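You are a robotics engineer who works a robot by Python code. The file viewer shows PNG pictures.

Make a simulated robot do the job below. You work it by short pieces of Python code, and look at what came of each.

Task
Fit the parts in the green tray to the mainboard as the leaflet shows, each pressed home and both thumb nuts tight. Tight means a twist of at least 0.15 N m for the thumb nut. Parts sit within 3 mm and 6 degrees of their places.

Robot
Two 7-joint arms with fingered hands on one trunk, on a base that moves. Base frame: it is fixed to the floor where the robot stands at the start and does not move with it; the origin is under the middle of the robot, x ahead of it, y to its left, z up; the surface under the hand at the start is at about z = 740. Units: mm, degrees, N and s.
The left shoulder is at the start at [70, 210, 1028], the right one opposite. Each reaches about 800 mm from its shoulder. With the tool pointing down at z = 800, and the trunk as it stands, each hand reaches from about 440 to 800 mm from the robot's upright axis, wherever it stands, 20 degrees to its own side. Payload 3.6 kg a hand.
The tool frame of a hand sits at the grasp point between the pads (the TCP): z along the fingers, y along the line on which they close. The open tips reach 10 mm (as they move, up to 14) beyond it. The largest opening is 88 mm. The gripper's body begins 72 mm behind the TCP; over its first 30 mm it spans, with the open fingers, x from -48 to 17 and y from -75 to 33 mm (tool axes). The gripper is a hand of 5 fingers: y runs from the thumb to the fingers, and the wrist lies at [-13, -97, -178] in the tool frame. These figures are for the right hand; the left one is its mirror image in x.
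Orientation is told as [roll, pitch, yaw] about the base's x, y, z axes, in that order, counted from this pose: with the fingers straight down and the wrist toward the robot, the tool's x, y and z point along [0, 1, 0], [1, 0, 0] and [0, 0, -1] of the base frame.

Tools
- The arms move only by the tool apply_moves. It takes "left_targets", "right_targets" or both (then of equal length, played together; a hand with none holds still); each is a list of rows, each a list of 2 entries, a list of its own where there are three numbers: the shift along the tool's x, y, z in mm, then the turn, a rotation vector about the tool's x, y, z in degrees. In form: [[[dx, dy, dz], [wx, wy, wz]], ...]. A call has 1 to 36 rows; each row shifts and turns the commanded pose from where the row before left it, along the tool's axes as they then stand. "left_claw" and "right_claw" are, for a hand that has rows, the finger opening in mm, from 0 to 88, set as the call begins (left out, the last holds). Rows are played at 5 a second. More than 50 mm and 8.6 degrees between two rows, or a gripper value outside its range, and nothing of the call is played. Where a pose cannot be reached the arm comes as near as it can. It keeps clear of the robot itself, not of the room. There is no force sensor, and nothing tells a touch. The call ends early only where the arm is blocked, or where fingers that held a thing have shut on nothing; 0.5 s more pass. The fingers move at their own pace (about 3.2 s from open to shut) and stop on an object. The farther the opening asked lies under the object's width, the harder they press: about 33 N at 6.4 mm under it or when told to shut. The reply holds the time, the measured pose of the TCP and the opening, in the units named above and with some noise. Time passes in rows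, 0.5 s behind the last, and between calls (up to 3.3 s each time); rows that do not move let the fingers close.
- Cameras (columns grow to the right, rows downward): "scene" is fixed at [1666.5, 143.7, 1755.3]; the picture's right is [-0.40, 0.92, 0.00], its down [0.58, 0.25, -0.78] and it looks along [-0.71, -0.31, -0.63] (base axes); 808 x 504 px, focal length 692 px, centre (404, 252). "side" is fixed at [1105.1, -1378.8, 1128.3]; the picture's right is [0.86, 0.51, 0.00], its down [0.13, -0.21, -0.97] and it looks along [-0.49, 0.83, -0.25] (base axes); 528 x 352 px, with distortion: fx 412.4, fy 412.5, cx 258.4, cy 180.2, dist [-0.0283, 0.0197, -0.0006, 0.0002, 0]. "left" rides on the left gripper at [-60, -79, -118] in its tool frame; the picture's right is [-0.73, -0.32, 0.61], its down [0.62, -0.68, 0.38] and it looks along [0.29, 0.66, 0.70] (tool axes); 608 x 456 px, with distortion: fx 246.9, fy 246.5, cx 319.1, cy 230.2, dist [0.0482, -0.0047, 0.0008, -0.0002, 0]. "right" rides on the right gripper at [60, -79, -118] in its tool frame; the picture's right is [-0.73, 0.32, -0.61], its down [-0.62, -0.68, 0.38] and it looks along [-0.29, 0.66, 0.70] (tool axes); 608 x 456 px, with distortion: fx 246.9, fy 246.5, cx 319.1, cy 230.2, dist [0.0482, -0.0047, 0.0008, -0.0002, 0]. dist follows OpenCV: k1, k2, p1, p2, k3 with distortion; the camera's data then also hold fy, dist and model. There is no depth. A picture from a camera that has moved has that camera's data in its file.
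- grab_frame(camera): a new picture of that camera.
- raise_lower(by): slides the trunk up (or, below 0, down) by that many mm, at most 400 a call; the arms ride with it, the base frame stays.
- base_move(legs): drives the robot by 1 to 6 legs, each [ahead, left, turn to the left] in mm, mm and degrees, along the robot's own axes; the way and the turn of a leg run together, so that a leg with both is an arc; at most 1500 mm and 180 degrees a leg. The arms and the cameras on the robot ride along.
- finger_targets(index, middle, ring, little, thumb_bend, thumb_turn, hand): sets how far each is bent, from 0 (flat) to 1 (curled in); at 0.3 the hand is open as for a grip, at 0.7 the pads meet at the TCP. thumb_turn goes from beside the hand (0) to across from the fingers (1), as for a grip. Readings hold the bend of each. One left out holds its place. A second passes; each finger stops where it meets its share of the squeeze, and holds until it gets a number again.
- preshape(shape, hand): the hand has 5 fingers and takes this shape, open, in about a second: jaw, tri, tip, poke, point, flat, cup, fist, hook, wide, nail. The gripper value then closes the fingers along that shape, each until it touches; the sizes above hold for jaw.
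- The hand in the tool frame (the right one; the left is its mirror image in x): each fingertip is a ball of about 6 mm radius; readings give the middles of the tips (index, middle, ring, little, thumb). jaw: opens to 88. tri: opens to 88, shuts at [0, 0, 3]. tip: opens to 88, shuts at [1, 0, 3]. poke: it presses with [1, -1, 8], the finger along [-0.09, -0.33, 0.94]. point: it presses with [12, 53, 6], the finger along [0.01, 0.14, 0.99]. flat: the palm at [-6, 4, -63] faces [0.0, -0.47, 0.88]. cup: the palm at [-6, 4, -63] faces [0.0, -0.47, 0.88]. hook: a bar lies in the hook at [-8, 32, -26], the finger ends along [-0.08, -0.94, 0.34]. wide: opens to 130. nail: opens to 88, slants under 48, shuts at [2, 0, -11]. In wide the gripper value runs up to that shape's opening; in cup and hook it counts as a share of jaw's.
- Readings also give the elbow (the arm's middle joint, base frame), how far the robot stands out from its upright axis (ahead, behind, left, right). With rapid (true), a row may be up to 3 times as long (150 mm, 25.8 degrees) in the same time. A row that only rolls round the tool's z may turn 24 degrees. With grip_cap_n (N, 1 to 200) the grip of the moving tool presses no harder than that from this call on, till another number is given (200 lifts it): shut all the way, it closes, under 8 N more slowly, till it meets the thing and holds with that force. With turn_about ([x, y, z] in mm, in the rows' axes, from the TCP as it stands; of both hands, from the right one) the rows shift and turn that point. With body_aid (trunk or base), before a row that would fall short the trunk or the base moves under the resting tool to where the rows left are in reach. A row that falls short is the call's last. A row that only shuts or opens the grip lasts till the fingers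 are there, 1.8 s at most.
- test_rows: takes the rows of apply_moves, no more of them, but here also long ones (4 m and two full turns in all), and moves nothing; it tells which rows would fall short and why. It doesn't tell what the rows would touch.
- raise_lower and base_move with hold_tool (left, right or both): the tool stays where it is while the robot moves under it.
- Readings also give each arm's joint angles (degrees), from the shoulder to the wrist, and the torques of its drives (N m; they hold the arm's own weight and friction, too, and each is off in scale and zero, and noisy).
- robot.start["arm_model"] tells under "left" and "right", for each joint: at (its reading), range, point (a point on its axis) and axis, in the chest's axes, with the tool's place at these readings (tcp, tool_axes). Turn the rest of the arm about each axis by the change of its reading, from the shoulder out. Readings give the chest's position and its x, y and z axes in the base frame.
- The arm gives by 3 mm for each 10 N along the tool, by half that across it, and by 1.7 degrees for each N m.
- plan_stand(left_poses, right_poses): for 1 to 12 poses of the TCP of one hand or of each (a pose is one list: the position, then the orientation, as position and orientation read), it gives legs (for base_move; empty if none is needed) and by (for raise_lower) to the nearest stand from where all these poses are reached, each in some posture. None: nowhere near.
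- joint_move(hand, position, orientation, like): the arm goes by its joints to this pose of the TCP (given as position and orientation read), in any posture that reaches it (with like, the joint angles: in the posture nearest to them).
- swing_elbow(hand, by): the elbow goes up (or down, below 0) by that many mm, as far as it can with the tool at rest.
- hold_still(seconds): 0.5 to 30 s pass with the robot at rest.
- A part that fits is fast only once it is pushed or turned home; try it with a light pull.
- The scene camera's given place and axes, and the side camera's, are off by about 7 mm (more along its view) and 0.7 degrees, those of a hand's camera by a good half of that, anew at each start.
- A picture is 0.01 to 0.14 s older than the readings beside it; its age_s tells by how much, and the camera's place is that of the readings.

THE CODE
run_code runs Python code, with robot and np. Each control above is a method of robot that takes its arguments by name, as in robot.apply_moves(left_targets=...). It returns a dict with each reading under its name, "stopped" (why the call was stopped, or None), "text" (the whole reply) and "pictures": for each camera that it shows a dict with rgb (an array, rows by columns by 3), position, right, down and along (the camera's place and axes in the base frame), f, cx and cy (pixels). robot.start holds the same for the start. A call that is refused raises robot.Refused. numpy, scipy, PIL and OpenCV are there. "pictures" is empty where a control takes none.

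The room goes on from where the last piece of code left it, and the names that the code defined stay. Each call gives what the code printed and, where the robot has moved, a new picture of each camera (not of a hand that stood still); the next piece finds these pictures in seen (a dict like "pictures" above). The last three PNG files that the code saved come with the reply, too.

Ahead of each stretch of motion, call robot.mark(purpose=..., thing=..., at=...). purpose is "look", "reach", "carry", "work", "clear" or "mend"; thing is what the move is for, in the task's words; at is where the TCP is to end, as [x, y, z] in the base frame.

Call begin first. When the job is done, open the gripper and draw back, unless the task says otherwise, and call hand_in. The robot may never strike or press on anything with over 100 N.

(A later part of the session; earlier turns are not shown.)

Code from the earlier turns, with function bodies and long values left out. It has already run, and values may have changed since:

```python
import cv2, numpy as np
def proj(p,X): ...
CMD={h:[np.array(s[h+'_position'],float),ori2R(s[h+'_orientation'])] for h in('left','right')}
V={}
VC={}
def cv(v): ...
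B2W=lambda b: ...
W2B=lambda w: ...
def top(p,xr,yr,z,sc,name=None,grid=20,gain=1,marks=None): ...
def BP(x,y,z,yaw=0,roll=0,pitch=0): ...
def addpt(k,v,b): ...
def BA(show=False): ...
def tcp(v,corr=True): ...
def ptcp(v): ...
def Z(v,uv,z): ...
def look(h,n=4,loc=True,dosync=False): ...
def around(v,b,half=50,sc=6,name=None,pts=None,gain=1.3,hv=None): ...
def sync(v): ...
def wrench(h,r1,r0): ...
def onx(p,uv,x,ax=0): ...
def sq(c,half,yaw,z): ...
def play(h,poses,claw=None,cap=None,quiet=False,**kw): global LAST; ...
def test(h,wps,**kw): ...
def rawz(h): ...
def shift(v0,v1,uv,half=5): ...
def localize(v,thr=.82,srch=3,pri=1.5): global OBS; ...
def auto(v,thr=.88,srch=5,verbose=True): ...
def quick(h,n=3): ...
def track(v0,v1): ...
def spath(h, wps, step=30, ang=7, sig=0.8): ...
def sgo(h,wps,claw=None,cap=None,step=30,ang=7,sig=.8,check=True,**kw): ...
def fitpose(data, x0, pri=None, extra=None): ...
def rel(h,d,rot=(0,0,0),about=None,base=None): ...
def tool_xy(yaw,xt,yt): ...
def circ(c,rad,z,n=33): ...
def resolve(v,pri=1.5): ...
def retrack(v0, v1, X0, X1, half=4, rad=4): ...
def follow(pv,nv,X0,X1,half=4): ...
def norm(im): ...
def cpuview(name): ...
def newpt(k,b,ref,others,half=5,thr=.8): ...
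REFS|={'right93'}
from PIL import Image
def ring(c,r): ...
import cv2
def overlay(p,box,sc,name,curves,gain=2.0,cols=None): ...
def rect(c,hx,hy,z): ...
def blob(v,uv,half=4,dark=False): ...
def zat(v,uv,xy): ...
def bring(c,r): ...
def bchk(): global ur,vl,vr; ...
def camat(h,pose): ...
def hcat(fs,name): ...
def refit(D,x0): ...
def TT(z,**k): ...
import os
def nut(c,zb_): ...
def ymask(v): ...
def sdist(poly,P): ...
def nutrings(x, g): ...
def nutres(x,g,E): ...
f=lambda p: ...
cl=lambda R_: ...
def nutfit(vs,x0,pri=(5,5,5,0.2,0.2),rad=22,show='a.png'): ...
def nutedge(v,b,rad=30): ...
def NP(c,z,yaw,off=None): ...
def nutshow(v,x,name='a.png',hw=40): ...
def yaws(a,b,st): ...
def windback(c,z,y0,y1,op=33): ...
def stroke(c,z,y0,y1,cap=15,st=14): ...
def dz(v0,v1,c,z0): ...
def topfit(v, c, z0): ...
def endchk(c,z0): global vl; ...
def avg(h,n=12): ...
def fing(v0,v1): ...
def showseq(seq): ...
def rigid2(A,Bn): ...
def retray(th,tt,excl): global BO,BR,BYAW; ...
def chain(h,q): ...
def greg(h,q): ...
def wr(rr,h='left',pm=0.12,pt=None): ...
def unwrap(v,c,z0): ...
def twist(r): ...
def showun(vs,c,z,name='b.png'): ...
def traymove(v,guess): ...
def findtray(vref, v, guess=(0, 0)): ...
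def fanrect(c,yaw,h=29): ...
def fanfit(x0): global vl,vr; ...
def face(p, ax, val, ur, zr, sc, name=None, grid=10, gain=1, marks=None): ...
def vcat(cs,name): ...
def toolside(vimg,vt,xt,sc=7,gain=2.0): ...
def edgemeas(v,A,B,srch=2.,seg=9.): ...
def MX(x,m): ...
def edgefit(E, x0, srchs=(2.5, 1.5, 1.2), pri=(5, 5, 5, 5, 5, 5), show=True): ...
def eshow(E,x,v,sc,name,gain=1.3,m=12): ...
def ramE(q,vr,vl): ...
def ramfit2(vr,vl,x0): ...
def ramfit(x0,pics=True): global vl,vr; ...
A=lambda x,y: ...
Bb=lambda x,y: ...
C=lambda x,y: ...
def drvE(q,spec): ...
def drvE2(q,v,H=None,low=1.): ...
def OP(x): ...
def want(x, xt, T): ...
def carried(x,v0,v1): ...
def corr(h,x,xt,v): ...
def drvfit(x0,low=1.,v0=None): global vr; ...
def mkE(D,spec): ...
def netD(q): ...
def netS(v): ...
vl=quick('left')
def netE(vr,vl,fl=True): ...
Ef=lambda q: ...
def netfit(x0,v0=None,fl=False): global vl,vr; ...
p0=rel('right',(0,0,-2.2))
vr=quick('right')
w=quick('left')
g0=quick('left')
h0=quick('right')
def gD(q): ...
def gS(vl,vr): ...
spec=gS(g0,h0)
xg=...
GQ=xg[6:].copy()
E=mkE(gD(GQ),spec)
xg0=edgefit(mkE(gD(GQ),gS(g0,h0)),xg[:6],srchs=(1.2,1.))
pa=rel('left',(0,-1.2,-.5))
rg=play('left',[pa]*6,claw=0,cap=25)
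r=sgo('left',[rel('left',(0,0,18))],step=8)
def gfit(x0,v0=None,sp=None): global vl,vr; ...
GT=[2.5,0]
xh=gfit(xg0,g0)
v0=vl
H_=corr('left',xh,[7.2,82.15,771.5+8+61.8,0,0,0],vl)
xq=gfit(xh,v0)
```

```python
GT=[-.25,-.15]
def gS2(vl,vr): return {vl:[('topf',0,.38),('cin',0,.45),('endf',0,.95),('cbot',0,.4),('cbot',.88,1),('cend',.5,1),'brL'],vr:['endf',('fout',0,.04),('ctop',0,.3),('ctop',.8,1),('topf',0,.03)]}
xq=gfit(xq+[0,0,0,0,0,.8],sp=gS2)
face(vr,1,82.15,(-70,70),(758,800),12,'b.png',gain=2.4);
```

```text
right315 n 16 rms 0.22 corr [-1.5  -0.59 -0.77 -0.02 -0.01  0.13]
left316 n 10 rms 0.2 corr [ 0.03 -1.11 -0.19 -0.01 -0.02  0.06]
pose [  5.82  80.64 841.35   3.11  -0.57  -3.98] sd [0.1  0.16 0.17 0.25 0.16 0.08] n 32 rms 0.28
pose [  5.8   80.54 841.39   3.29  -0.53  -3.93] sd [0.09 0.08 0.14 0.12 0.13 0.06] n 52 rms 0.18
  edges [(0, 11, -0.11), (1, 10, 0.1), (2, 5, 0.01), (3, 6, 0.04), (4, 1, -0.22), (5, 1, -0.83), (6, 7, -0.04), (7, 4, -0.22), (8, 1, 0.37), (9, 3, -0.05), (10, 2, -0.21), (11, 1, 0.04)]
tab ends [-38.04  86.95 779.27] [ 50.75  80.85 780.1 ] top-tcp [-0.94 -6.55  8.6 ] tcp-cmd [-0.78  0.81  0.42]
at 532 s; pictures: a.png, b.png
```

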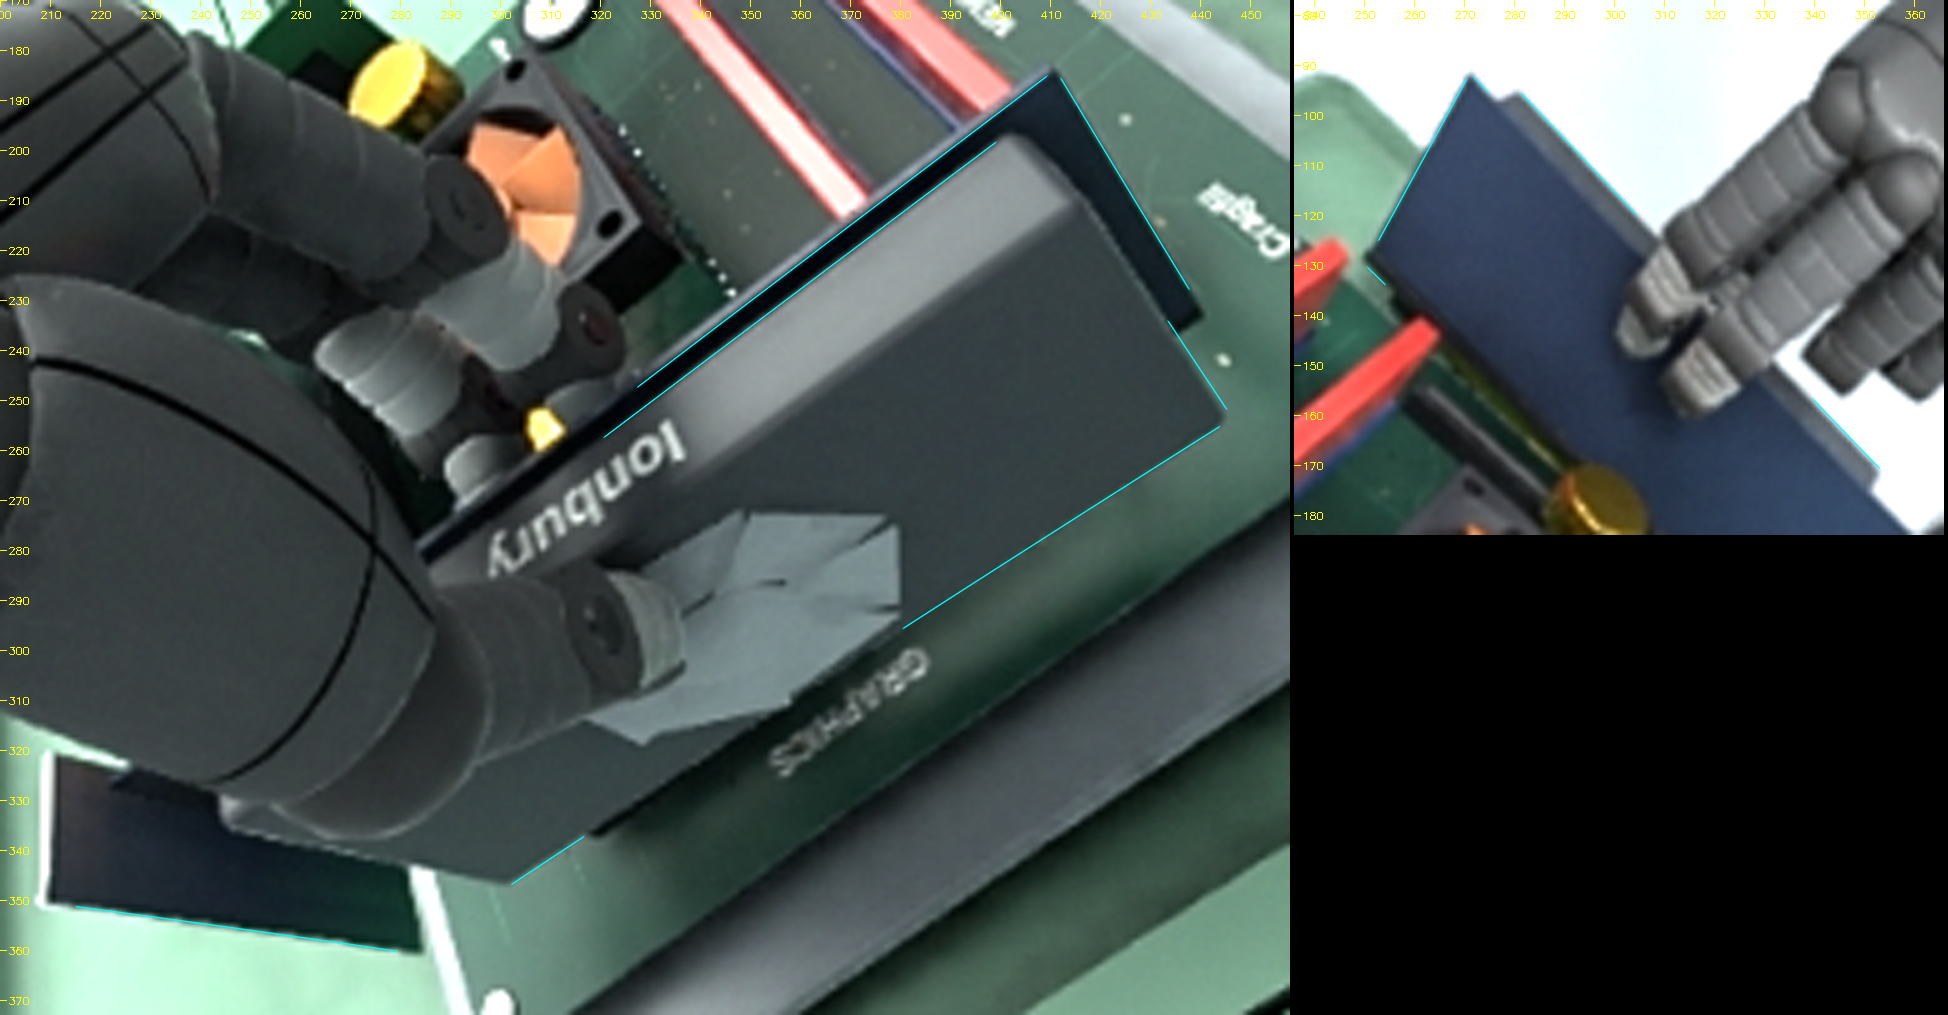

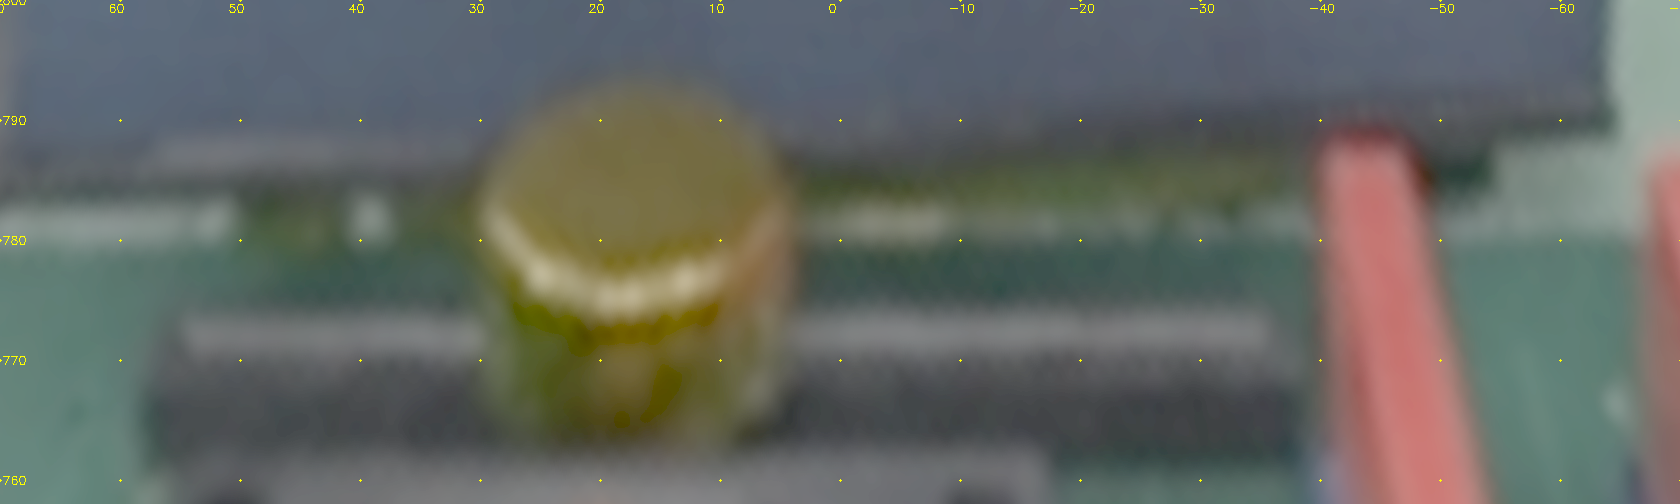

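```python
robot.mark(purpose='carry',thing='graphics card',at=B2W(np.array([10.8,88.8,827.])).tolist())
v0=vl; rfree=sgo('left',[corr('left',xq,[9.9,82.3,835.8,0,0,0],vl)],step=4,ang=2.5)
xq=gfit(xq,v0,sp=gS2)
```

```text
left t 533.7 stop None B [ 11.75  88.94 827.  ] ori [ -2.5   -3.4  -90.29] gap 7.4 | cmd [ 11.08  87.59 826.41] [ -2.54  -3.24 -90.51]
   q [92.5, 55.9, -109.3, 97.2, 129.0, -52.1, -67.0] tau [11.68, 0.48, 7.28, -0.41, 0.42, 0.29, 0.03] chest [123.2, 3.7, 1087.9] 
   tips [[-9.9, 10.1, 2.7], [7.4, 9.0, 2.9], [21.1, -3.2, -54.9], [31.8, -6.1, -59.8], [-1.4, -13.4, 2.0]]
right317 n 15 rms 0.21 corr [-1.49 -0.63 -0.7  -0.02  0.01  0.12]
left318 n 9 rms 0.19 corr [ 1.09 -0.43  0.57  0.03 -0.04  0.17]
pose [ 10.13  82.22 835.12  -0.35   0.06  -0.34] sd [0.1  0.17 0.19 0.28 0.18 0.09] n 34 rms 0.21
pose [ 10.14  81.8  835.3    0.35   0.16  -0.19] sd [0.11 0.1  0.17 0.13 0.15 0.07] n 54 rms 0.23
  edges [(0, 11, -0.11), (1, 10, 0.06), (2, 5, 0.13), (3, 7, 0.09), (4, 1, -0.63), (5, 2, -0.64), (6, 7, -0.08), (7, 4, -0.11), (8, 1, 0.03), (9, 3, -0.12), (10, 2, -0.38), (11, 1, 0.1)]
tab ends [-34.78  82.18 773.62] [ 54.22  81.87 773.38] top-tcp [-0.38 -6.23  8.74] tcp-cmd [-0.56  0.44  0.14]
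at 534 s; pictures: scene, left, side, a.png
```

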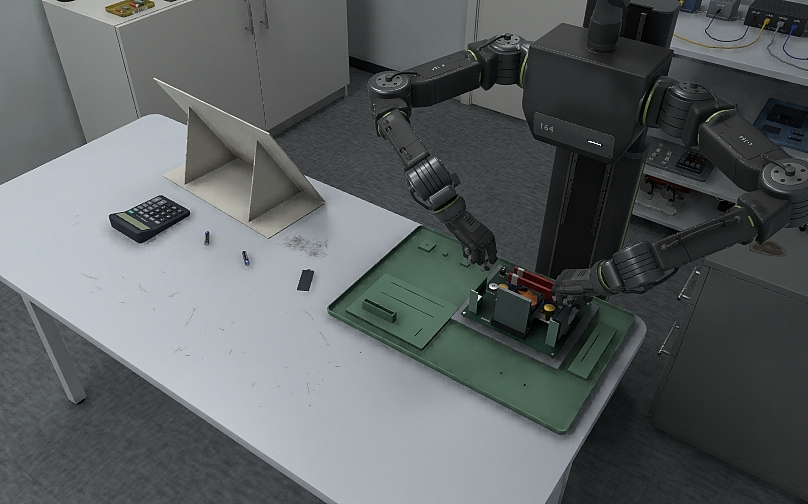

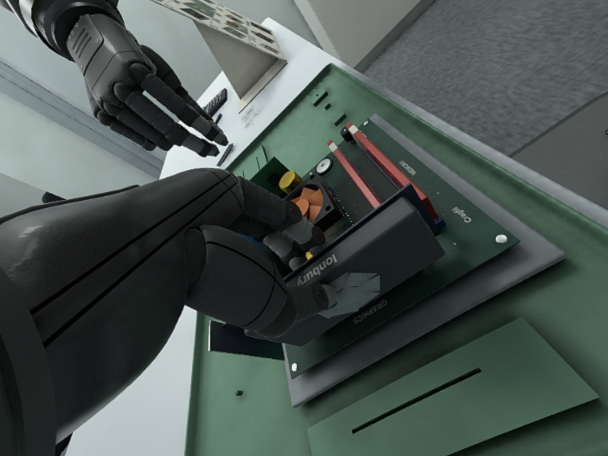

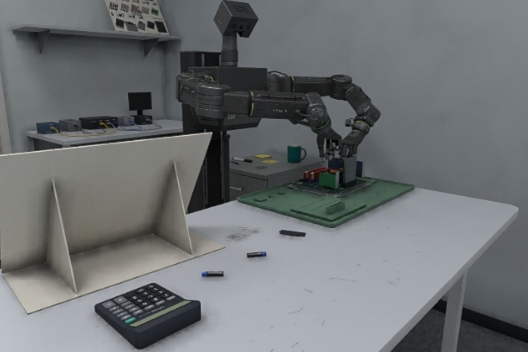

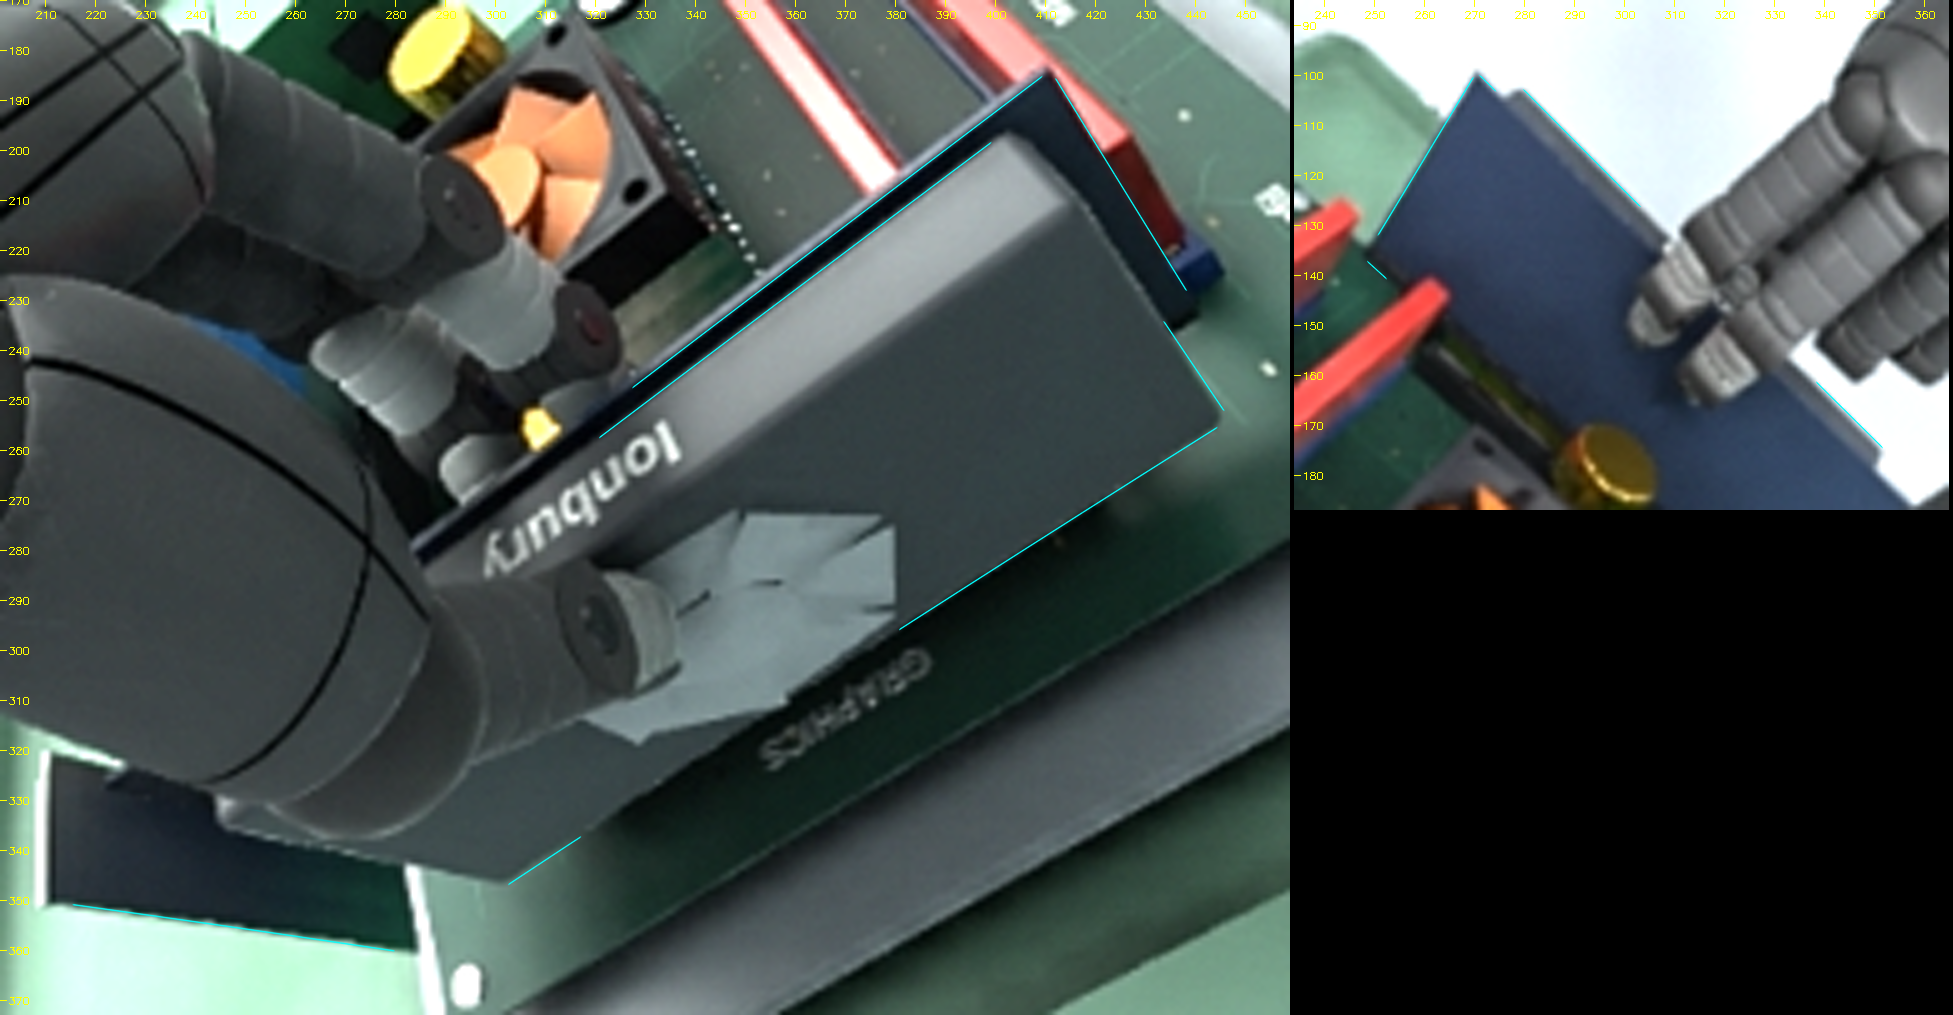

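```python
robot.mark(purpose='work',thing='graphics card',at=B2W(np.array([11,88,818.])).tolist())
v0=vl
p1=rel('left',[-0.05,0.12,-1.5],(0,-0.1,0.15),about=np.array([9.9,82.1,773.]))
r=play('left',[p1,rel('left',[0,0,-1.5],base=p1),rel('left',[0,0,-3],base=p1),rel('left',[0,0,-4.5],base=p1)])
wrench('left',r,rfree)
xq=gfit(xq,v0,sp=gS2)
```

```text
left t 535.1 stop None B [ 11.28  90.17 823.3 ] ori [ -2.5   -3.4  -90.29] gap 7.9 | cmd [ 10.92  87.71 820.42] [ -2.44  -3.24 -90.37]
   q [91.7, 55.7, -109.2, 96.7, 128.9, -51.8, -67.5] tau [11.04, 0.5, 6.02, -0.26, 0.03, 0.12, -0.05] chest [122.9, 3.6, 1087.9] 
   tips [[-10.1, 6.5, 2.7], [7.8, 7.6, 1.7], [21.1, -3.2, -54.9], [31.8, -6.1, -59.8], [-2.0, -15.7, 1.5]]
wrench on tool (tool axes) [ 1.4   0.38 -2.36 -0.17 -0.27  0.08] | vertical only: F -2.8 at x,y -15.7 81.4
right319 n 16 rms 0.31 corr [-1.59 -0.73 -0.67 -0.01  0.03  0.06]
left320 n 10 rms 0.22 corr [ 0.14 -1.04  0.42  0.05 -0.08  0.11]
pose [  9.45  86.29 832.19  -7.17  -0.7    3.25] sd [0.15 0.23 0.28 0.29 0.25 0.2 ] n 22 rms 0.17
pose [  9.42  86.07 832.35  -6.73  -0.69   3.29] sd [0.13 0.09 0.17 0.11 0.17 0.07] n 52 rms 0.18
  edges [(0, 11, 0.01), (1, 11, -0.06), (2, 4, 0.05), (3, 8, 0.05), (4, 0, 9.0), (5, 1, -0.75), (6, 7, -0.05), (7, 4, -0.03), (8, 1, 0.06), (9, 3, -0.04), (10, 1, -0.36), (11, 1, -0.06)]
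tab ends [-34.09  76.17 770.46] [ 54.75  81.28 771.53] top-tcp [-1.43 -2.47 10.59] tcp-cmd [-0.08  0.83  1.35]
at 535 s; pictures: scene, left, side, a.png
```

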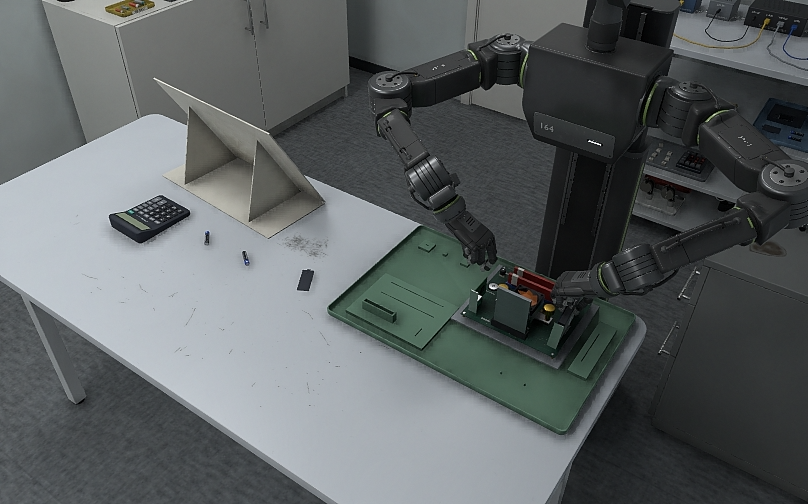

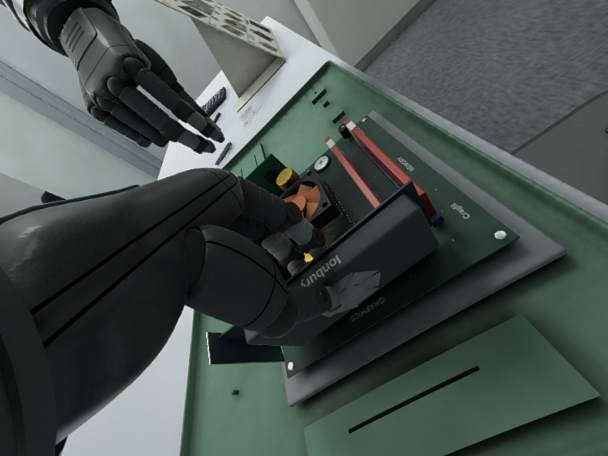

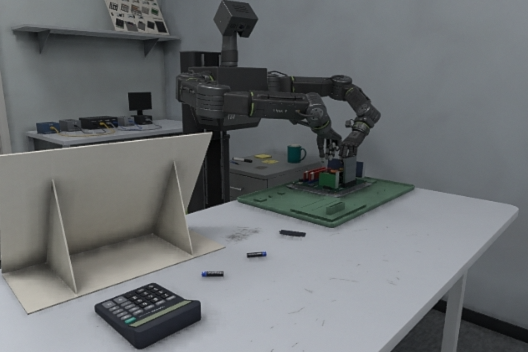

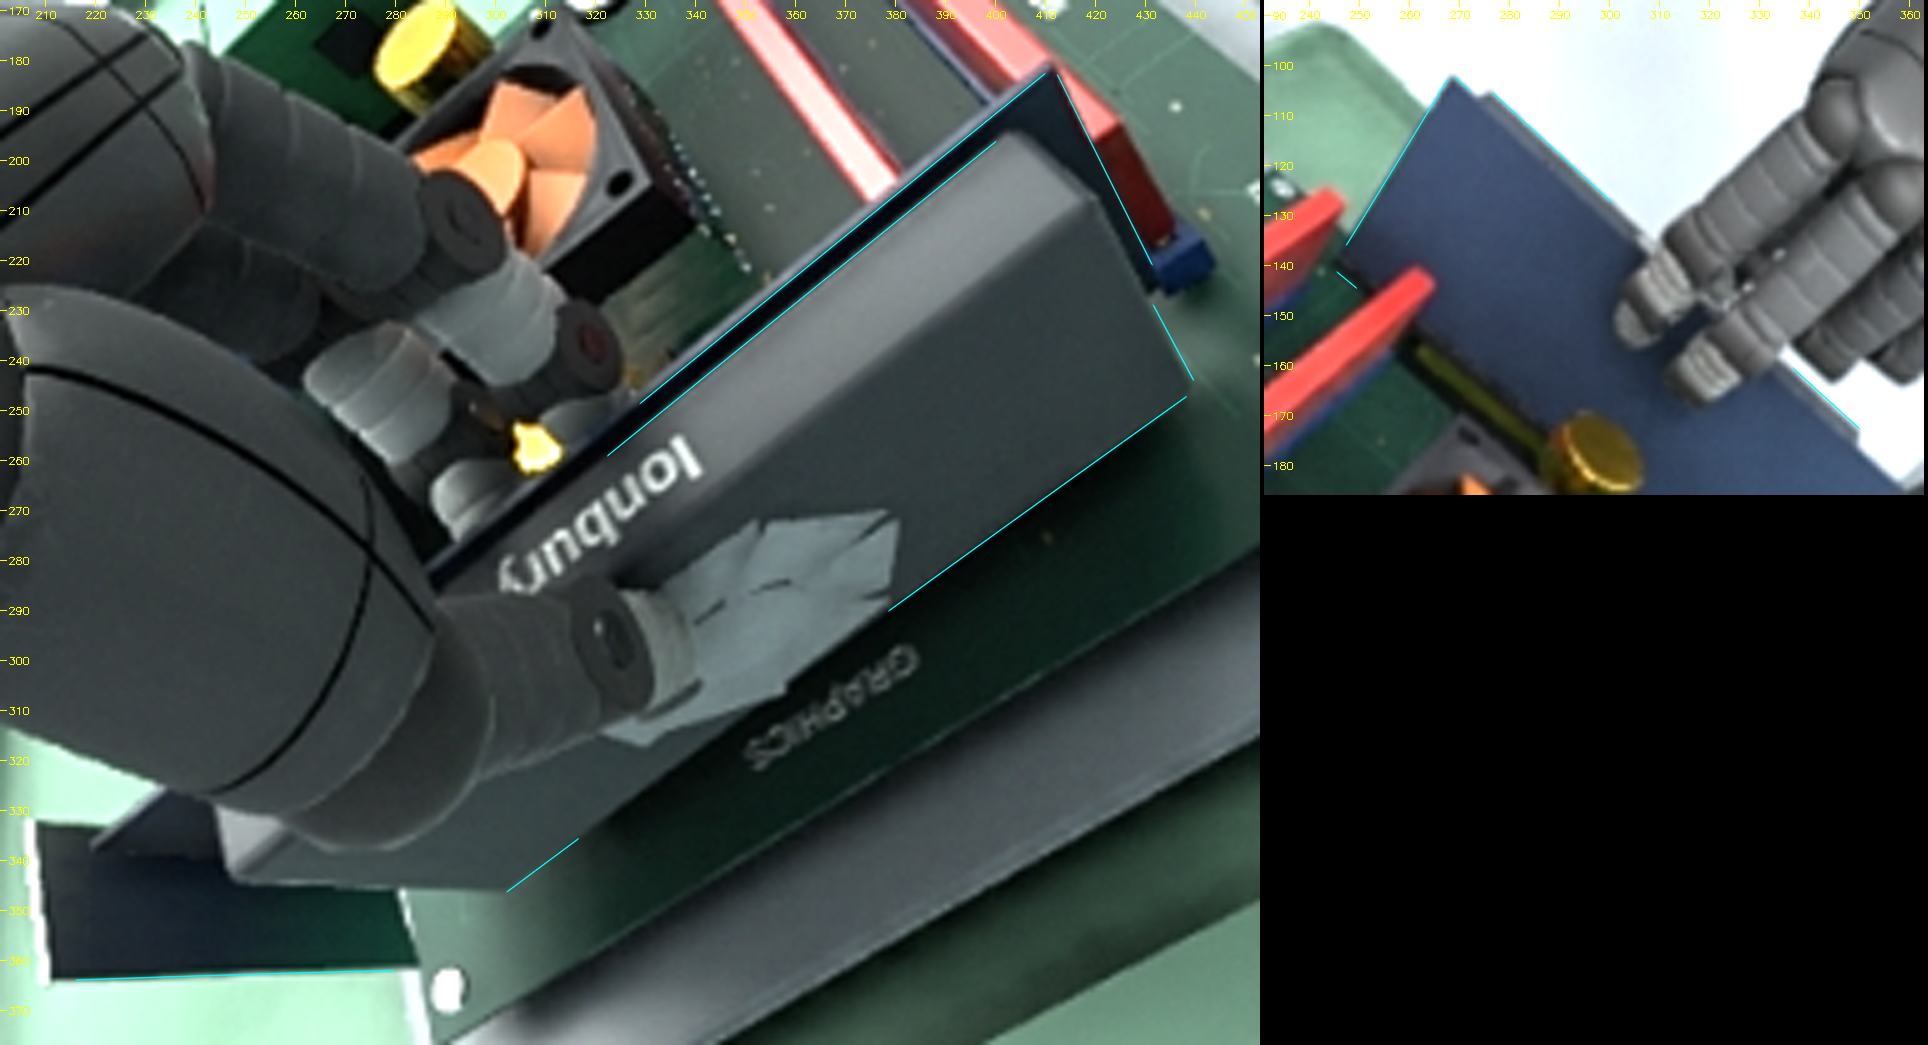

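```python
face('right315','y' and 1,81.4,(-70,90),(755,795),10,'t0.png',gain=2.2)
face('right317',1,81.4,(-70,90),(755,795),10,'t1.png',gain=2.2)
face('right319',1,81.4,(-70,90),(755,795),10,'t2.png',gain=2.2)
vcat(['t0.png','t1.png','t2.png'],'a.png')
import os
for f in ('t0.png','t1.png','t2.png'): os.remove(f)
for k in list(V.keys())[-60:]:
    p=cv(k); print(k, W2B(np.array(p['position'])).round(0), proj(p,B2W(np.array([9.65,82.15,771.5]))).round())
```

```text
Traceback (most recent call last):
  File "code263", line 4, in <module>
    vcat(['t0.png','t1.png','t2.png'],'a.png')
    ~~~~^^^^^^^^^^^^^^^^^^^^^^^^^^^^^^^^^^^^^^
  File "code195", line 16, in vcat
    w=max(c.shape[1] for c in cs);Image.fromarray(np.vstack([np.pad(c,((0,6),(0,w-c.shape[1]),(0,0))) for c in cs])).save(name)
  File "code195", line 16, in <genexpr>
    w=max(c.shape[1] for c in cs);Image.fromarray(np.vstack([np.pad(c,((0,6),(0,w-c.shape[1]),(0,0))) for c in cs])).save(name)
          ^^^^^^^
AttributeError: 'str' object has no attribute 'shape'
at 535 s; pictures: t0.png, t1.png, t2.png
```

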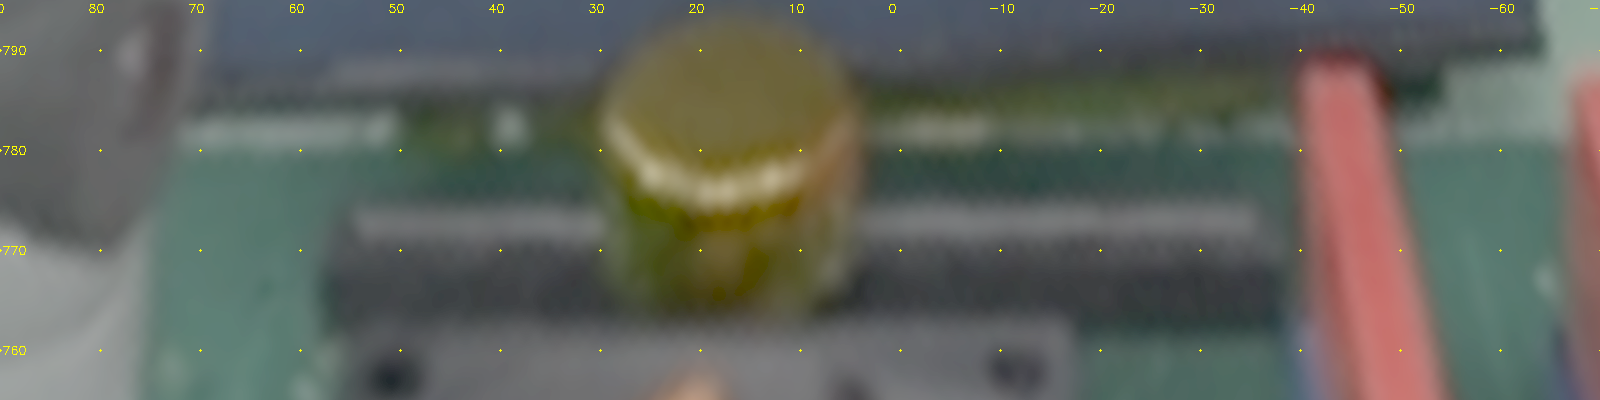

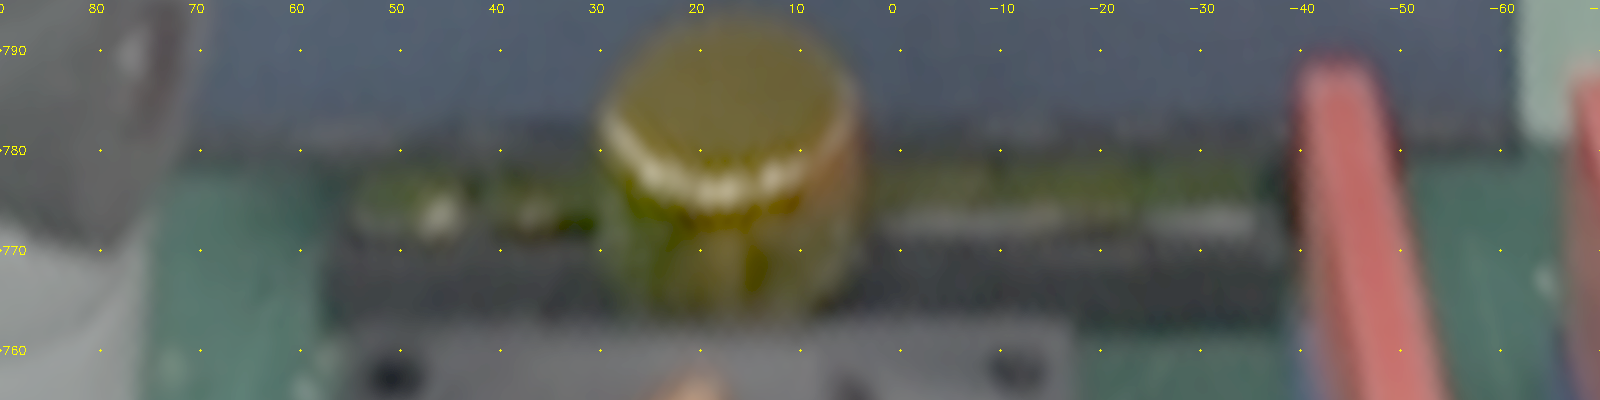

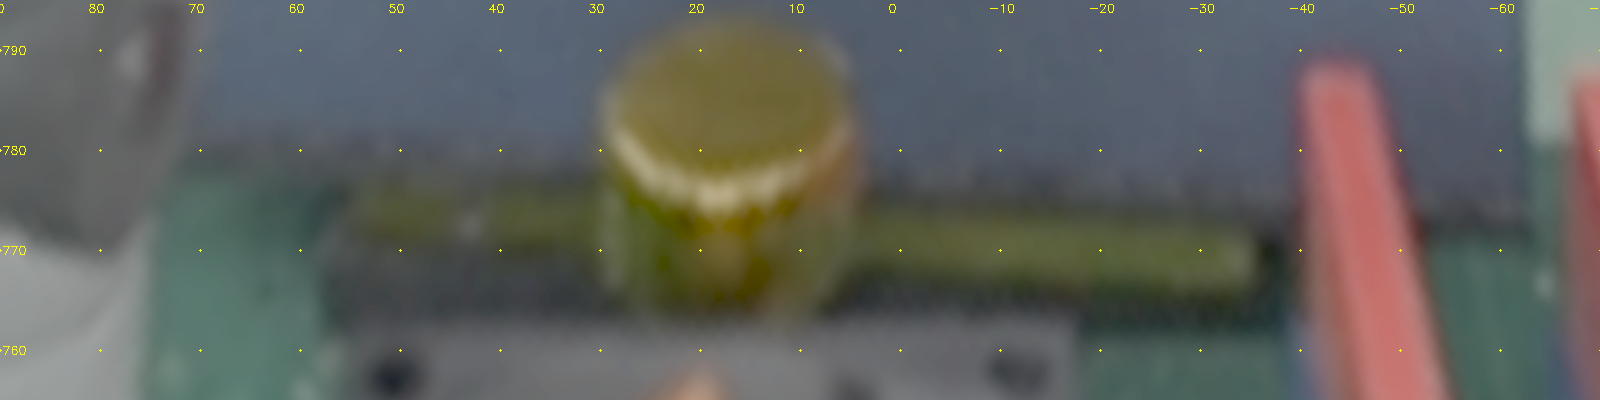

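```python
import os
for f in ('t0.png','t1.png','t2.png'): os.remove(f)
for k in list(V.keys()):
    if not (k.startswith('left') or k.startswith('right')): continue
    try:
        p=cv(k); c=W2B(np.array(p['position'])); u=proj(p,B2W(np.array([9.65,82.15,771.5])))
        d=np.linalg.norm(c-[9.65,82.15,771.5])
        if d<215 and 0<u[0]<608 and 0<u[1]<456: print(k,c.round(0),d.round(),u.round())
    except Exception as e: print(k,e)
```

```text
left19 [-42. -33. 918.] 194.0 [302. 400.]
left31 [ 22.  70. 906.] 136.0 [589. 433.]
left42 [ 75. -75. 882.] 203.0 [281. 199.]
left45 [ 77. -76. 882.] 205.0 [280. 198.]
left46 [ 75. -77. 876.] 202.0 [276. 192.]
left48 [ 76. -77. 875.] 201.0 [274. 192.]
left52 [ 75. -76. 876.] 201.0 [276. 193.]
left55 [ 76. -77. 879.] 203.0 [278. 195.]
left56 [ 76. -78. 873.] 201.0 [273. 192.]
left83 [-46.  78. 885.] 126.0 [402. 455.]
left92 [-25. 120. 925.] 161.0 [418. 330.]
left95 [-25. 120. 924.] 161.0 [418. 329.]
left97 [-25. 120. 924.] 161.0 [418. 329.]
left100 [-25. 120. 925.] 162.0 [417. 329.]
left104 [-26. 120. 925.] 162.0 [417. 330.]
left106 [-25. 120. 925.] 162.0 [417. 329.]
left108 [-26. 120. 925.] 162.0 [417. 330.]
left110 [-26. 120. 925.] 162.0 [417. 330.]
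left112 [-25. 120. 925.] 162.0 [417. 329.]
left114 [-25. 120. 925.] 162.0 [417. 329.]
left120 [-25. 120. 925.] 162.0 [417. 329.]
right122 [-72.  39. 904.] 162.0 [189. 184.]
left123 [ 77. 160. 921.] 182.0 [538. 161.]
right124 [-73.  39. 896.] 156.0 [196. 177.]
left125 [ 75. 159. 922.] 181.0 [536. 165.]
left127 [ 77. 159. 921.] 182.0 [538. 161.]
right130 [-63.  53. 919.] 167.0 [164. 211.]
left131 [ 77. 160. 921.] 181.0 [538. 161.]
right132 [-62.  54. 909.] 157.0 [166. 202.]
left133 [ 77. 159. 921.] 181.0 [538. 161.]
right134 [-61.  55. 905.] 153.0 [169. 200.]
left135 [ 77. 160. 921.] 181.0 [538. 161.]
right136 [-61.  55. 900.] 149.0 [170. 196.]
left137 [ 76. 159. 922.] 181.0 [537. 163.]
right138 [-61.  55. 904.] 153.0 [169. 200.]
left139 [ 77. 160. 921.] 182.0 [538. 161.]
right140 [-61.  55. 895.] 145.0 [170. 194.]
left141 [ 76. 159. 922.] 181.0 [537. 163.]
left143 [ 77. 158. 922.] 181.0 [540. 163.]
left147 [ 62. -36. 927.] 202.0 [329. 268.]
left148 [ 63. -35. 919.] 195.0 [323. 267.]
left149 [-35. -33. 918.] 192.0 [312. 307.]
left150 [ 32. 149. 918.] 163.0 [389. 289.]
left151 [ 38. 148. 917.] 163.0 [389. 287.]
left152 [ 38. 148. 918.] 163.0 [389. 287.]
left153 [ 62. -34. 915.] 192.0 [321. 265.]
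left154 [ 38. 147. 915.] 160.0 [387. 284.]
left155 [ 63. -34. 914.] 191.0 [320. 264.]
left156 [ 39. 148. 914.] 159.0 [386. 283.]
left157 [ 38. 147. 915.] 160.0 [387. 285.]
left158 [ 39. 148. 914.] 160.0 [386. 283.]
left159 [ 64. -34. 915.] 192.0 [320. 265.]
left160 [-29. -37. 914.] 190.0 [310. 301.]
left161 [-83.  37. 914.] 176.0 [328. 334.]
left162 [-54. 124. 914.] 162.0 [366. 329.]
left163 [ 39. 148. 915.] 160.0 [385. 284.]
left164 [ 62. -35. 914.] 192.0 [321. 265.]
left165 [ -4. -44. 914.] 191.0 [311. 291.]
left166 [-62. -10. 914.] 184.0 [316. 319.]
left167 [-83.  62. 915.] 172.0 [339. 337.]
left168 [-39. 134. 915.] 160.0 [375. 324.]
left169 [ 39. 146. 915.] 160.0 [390. 284.]
left170 [-78.  87. 916.] 169.0 [349. 339.]
left171 [-63. 111. 916.] 164.0 [365. 333.]
left172 [-44. 129. 916.] 161.0 [376. 324.]
left173 [-21. 112. 920.] 154.0 [428. 358.]
left175 [-78.  82. 930.] 182.0 [360. 336.]
left176 [-79.  79. 915.] 169.0 [346. 340.]
left177 [-80.  80. 914.] 169.0 [344. 338.]
left178 [-76.  91. 913.] 166.0 [350. 337.]
left179 [-69. 103. 914.] 164.0 [356. 335.]
left180 [-64. 113. 914.] 163.0 [359. 334.]
left206 [-50. 156. 883.] 147.0 [607. 107.]
right214 [-63.  55. 933.] 179.0 [160. 221.]
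right216 [-62.  54. 926.] 172.0 [158. 217.]
right218 [-62.  54. 922.] 170.0 [159. 213.]
right220 [-63.  54. 919.] 166.0 [161. 211.]
right222 [-64.  54. 916.] 164.0 [163. 209.]
right224 [-64.  54. 918.] 167.0 [163. 210.]
right226 [-63.  54. 919.] 167.0 [162. 210.]
right233 [-117.   57.  925.] 200.0 [218. 168.]
right235 [-117.   58.  925.] 201.0 [218. 168.]
right237 [-115.   58.  919.] 195.0 [220. 166.]
right239 [-116.   58.  920.] 195.0 [220. 166.]
right241 [-123.   62.  912.] 195.0 [209. 172.]
right243 [-125.   60.  911.] 195.0 [212. 172.]
right245 [-125.   61.  910.] 194.0 [213. 169.]
right247 [-125.   61.  909.] 194.0 [215. 169.]
right249 [-125.   61.  907.] 193.0 [216. 168.]
right251 [-126.   57.  907.] 193.0 [215. 170.]
right253 [-125.   60.  907.] 192.0 [216. 169.]
right255 [-127.   59.  905.] 192.0 [217. 168.]
right257 [-128.   59.  902.] 191.0 [218. 165.]
right259 [-128.   59.  902.] 191.0 [218. 165.]
right261 [-125.   60.  905.] 191.0 [217. 166.]
right267 [-149.   56.  914.] 215.0 [234. 151.]
right271 [-152.   52.  909.] 214.0 [243. 151.]
right273 [-154.   50.  901.] 211.0 [246. 147.]
right275 [-152.   51.  905.] 212.0 [246. 147.]
right280 [ -1.  51. 981.] 212.0 [ 49. 320.]
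right281 [ -1.  51. 981.] 212.0 [ 49. 320.]
right283 [  3.  64. 972.] 202.0 [ 33. 340.]
right284 [  3.  64. 972.] 202.0 [ 33. 340.]
right285 [  1.  61. 967.] 197.0 [ 38. 334.]
right286 [  0.  61. 956.] 186.0 [ 36. 333.]
right287 [ -0.  61. 953.] 183.0 [ 34. 334.]
right288 [  0.  61. 954.] 184.0 [ 35. 332.]
left309 [-46. 232. 910.] 211.0 [314. 210.]
left314 [-46. 168. 945.] 201.0 [357. 297.]
left316 [-46. 168. 945.] 201.0 [357. 297.]
left318 [-46. 171. 935.] 194.0 [358. 294.]
left320 [-46. 172. 930.] 190.0 [355. 292.]
at 535 s; pictures: none, as the robot has not moved
```

```python
vs=['left83','left97','left152','left167','left170','left177','left180','right140','right222','left309','right315']
cs=[]
for v in vs:
    c=top(v,(-45,65),(72,93),771.5,9,None,grid=5,gain=2.2,marks=[[(-34.85,82.15)],[(54.15,82.15)]])
    cv2.putText(c,v,(50,40),0,.6,(0,255,255),1);cs.append(np.pad(c,((0,0),(0,4),(0,0))))
    print(v,VC.get(v))
Image.fromarray(np.hstack(cs)).save('a.png')
```

```text
left83 [-0.61  0.04 -0.38 -0.    0.03  0.05]
left97 [-0.35 -0.44  1.23  0.03  0.03  0.05]
left152 [ 0.45 -0.36  0.49 -0.    0.    0.01]
left167 [ 0.59  0.4  -0.56 -0.05 -0.03  0.06]
left170 [-0.78  0.14 -0.25 -0.09  0.03 -0.01]
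left177 [ 0.7  -1.56  0.01  0.   -0.09 -0.05]
left180 [-0.39 -0.35  1.49 -0.1  -0.05 -0.04]
right140 [ 0.48  1.26  1.83 -0.01 -0.01  0.02]
right222 [ 0.92  3.01  1.28 -0.03  0.02  0.01]
left309 [ 0.12 -1.34  1.44 -0.01  0.07 -0.02]
right315 [-1.5  -0.59 -0.77 -0.02 -0.01  0.13]
at 535 s; pictures: none, as the robot has not moved
```

```python
Image.fromarray(np.hstack(cs)).save('b.png');print(os.getcwd())
```

```text
/workdir/runs/start0
at 535 s; pictures: none, as the robot has not moved
```

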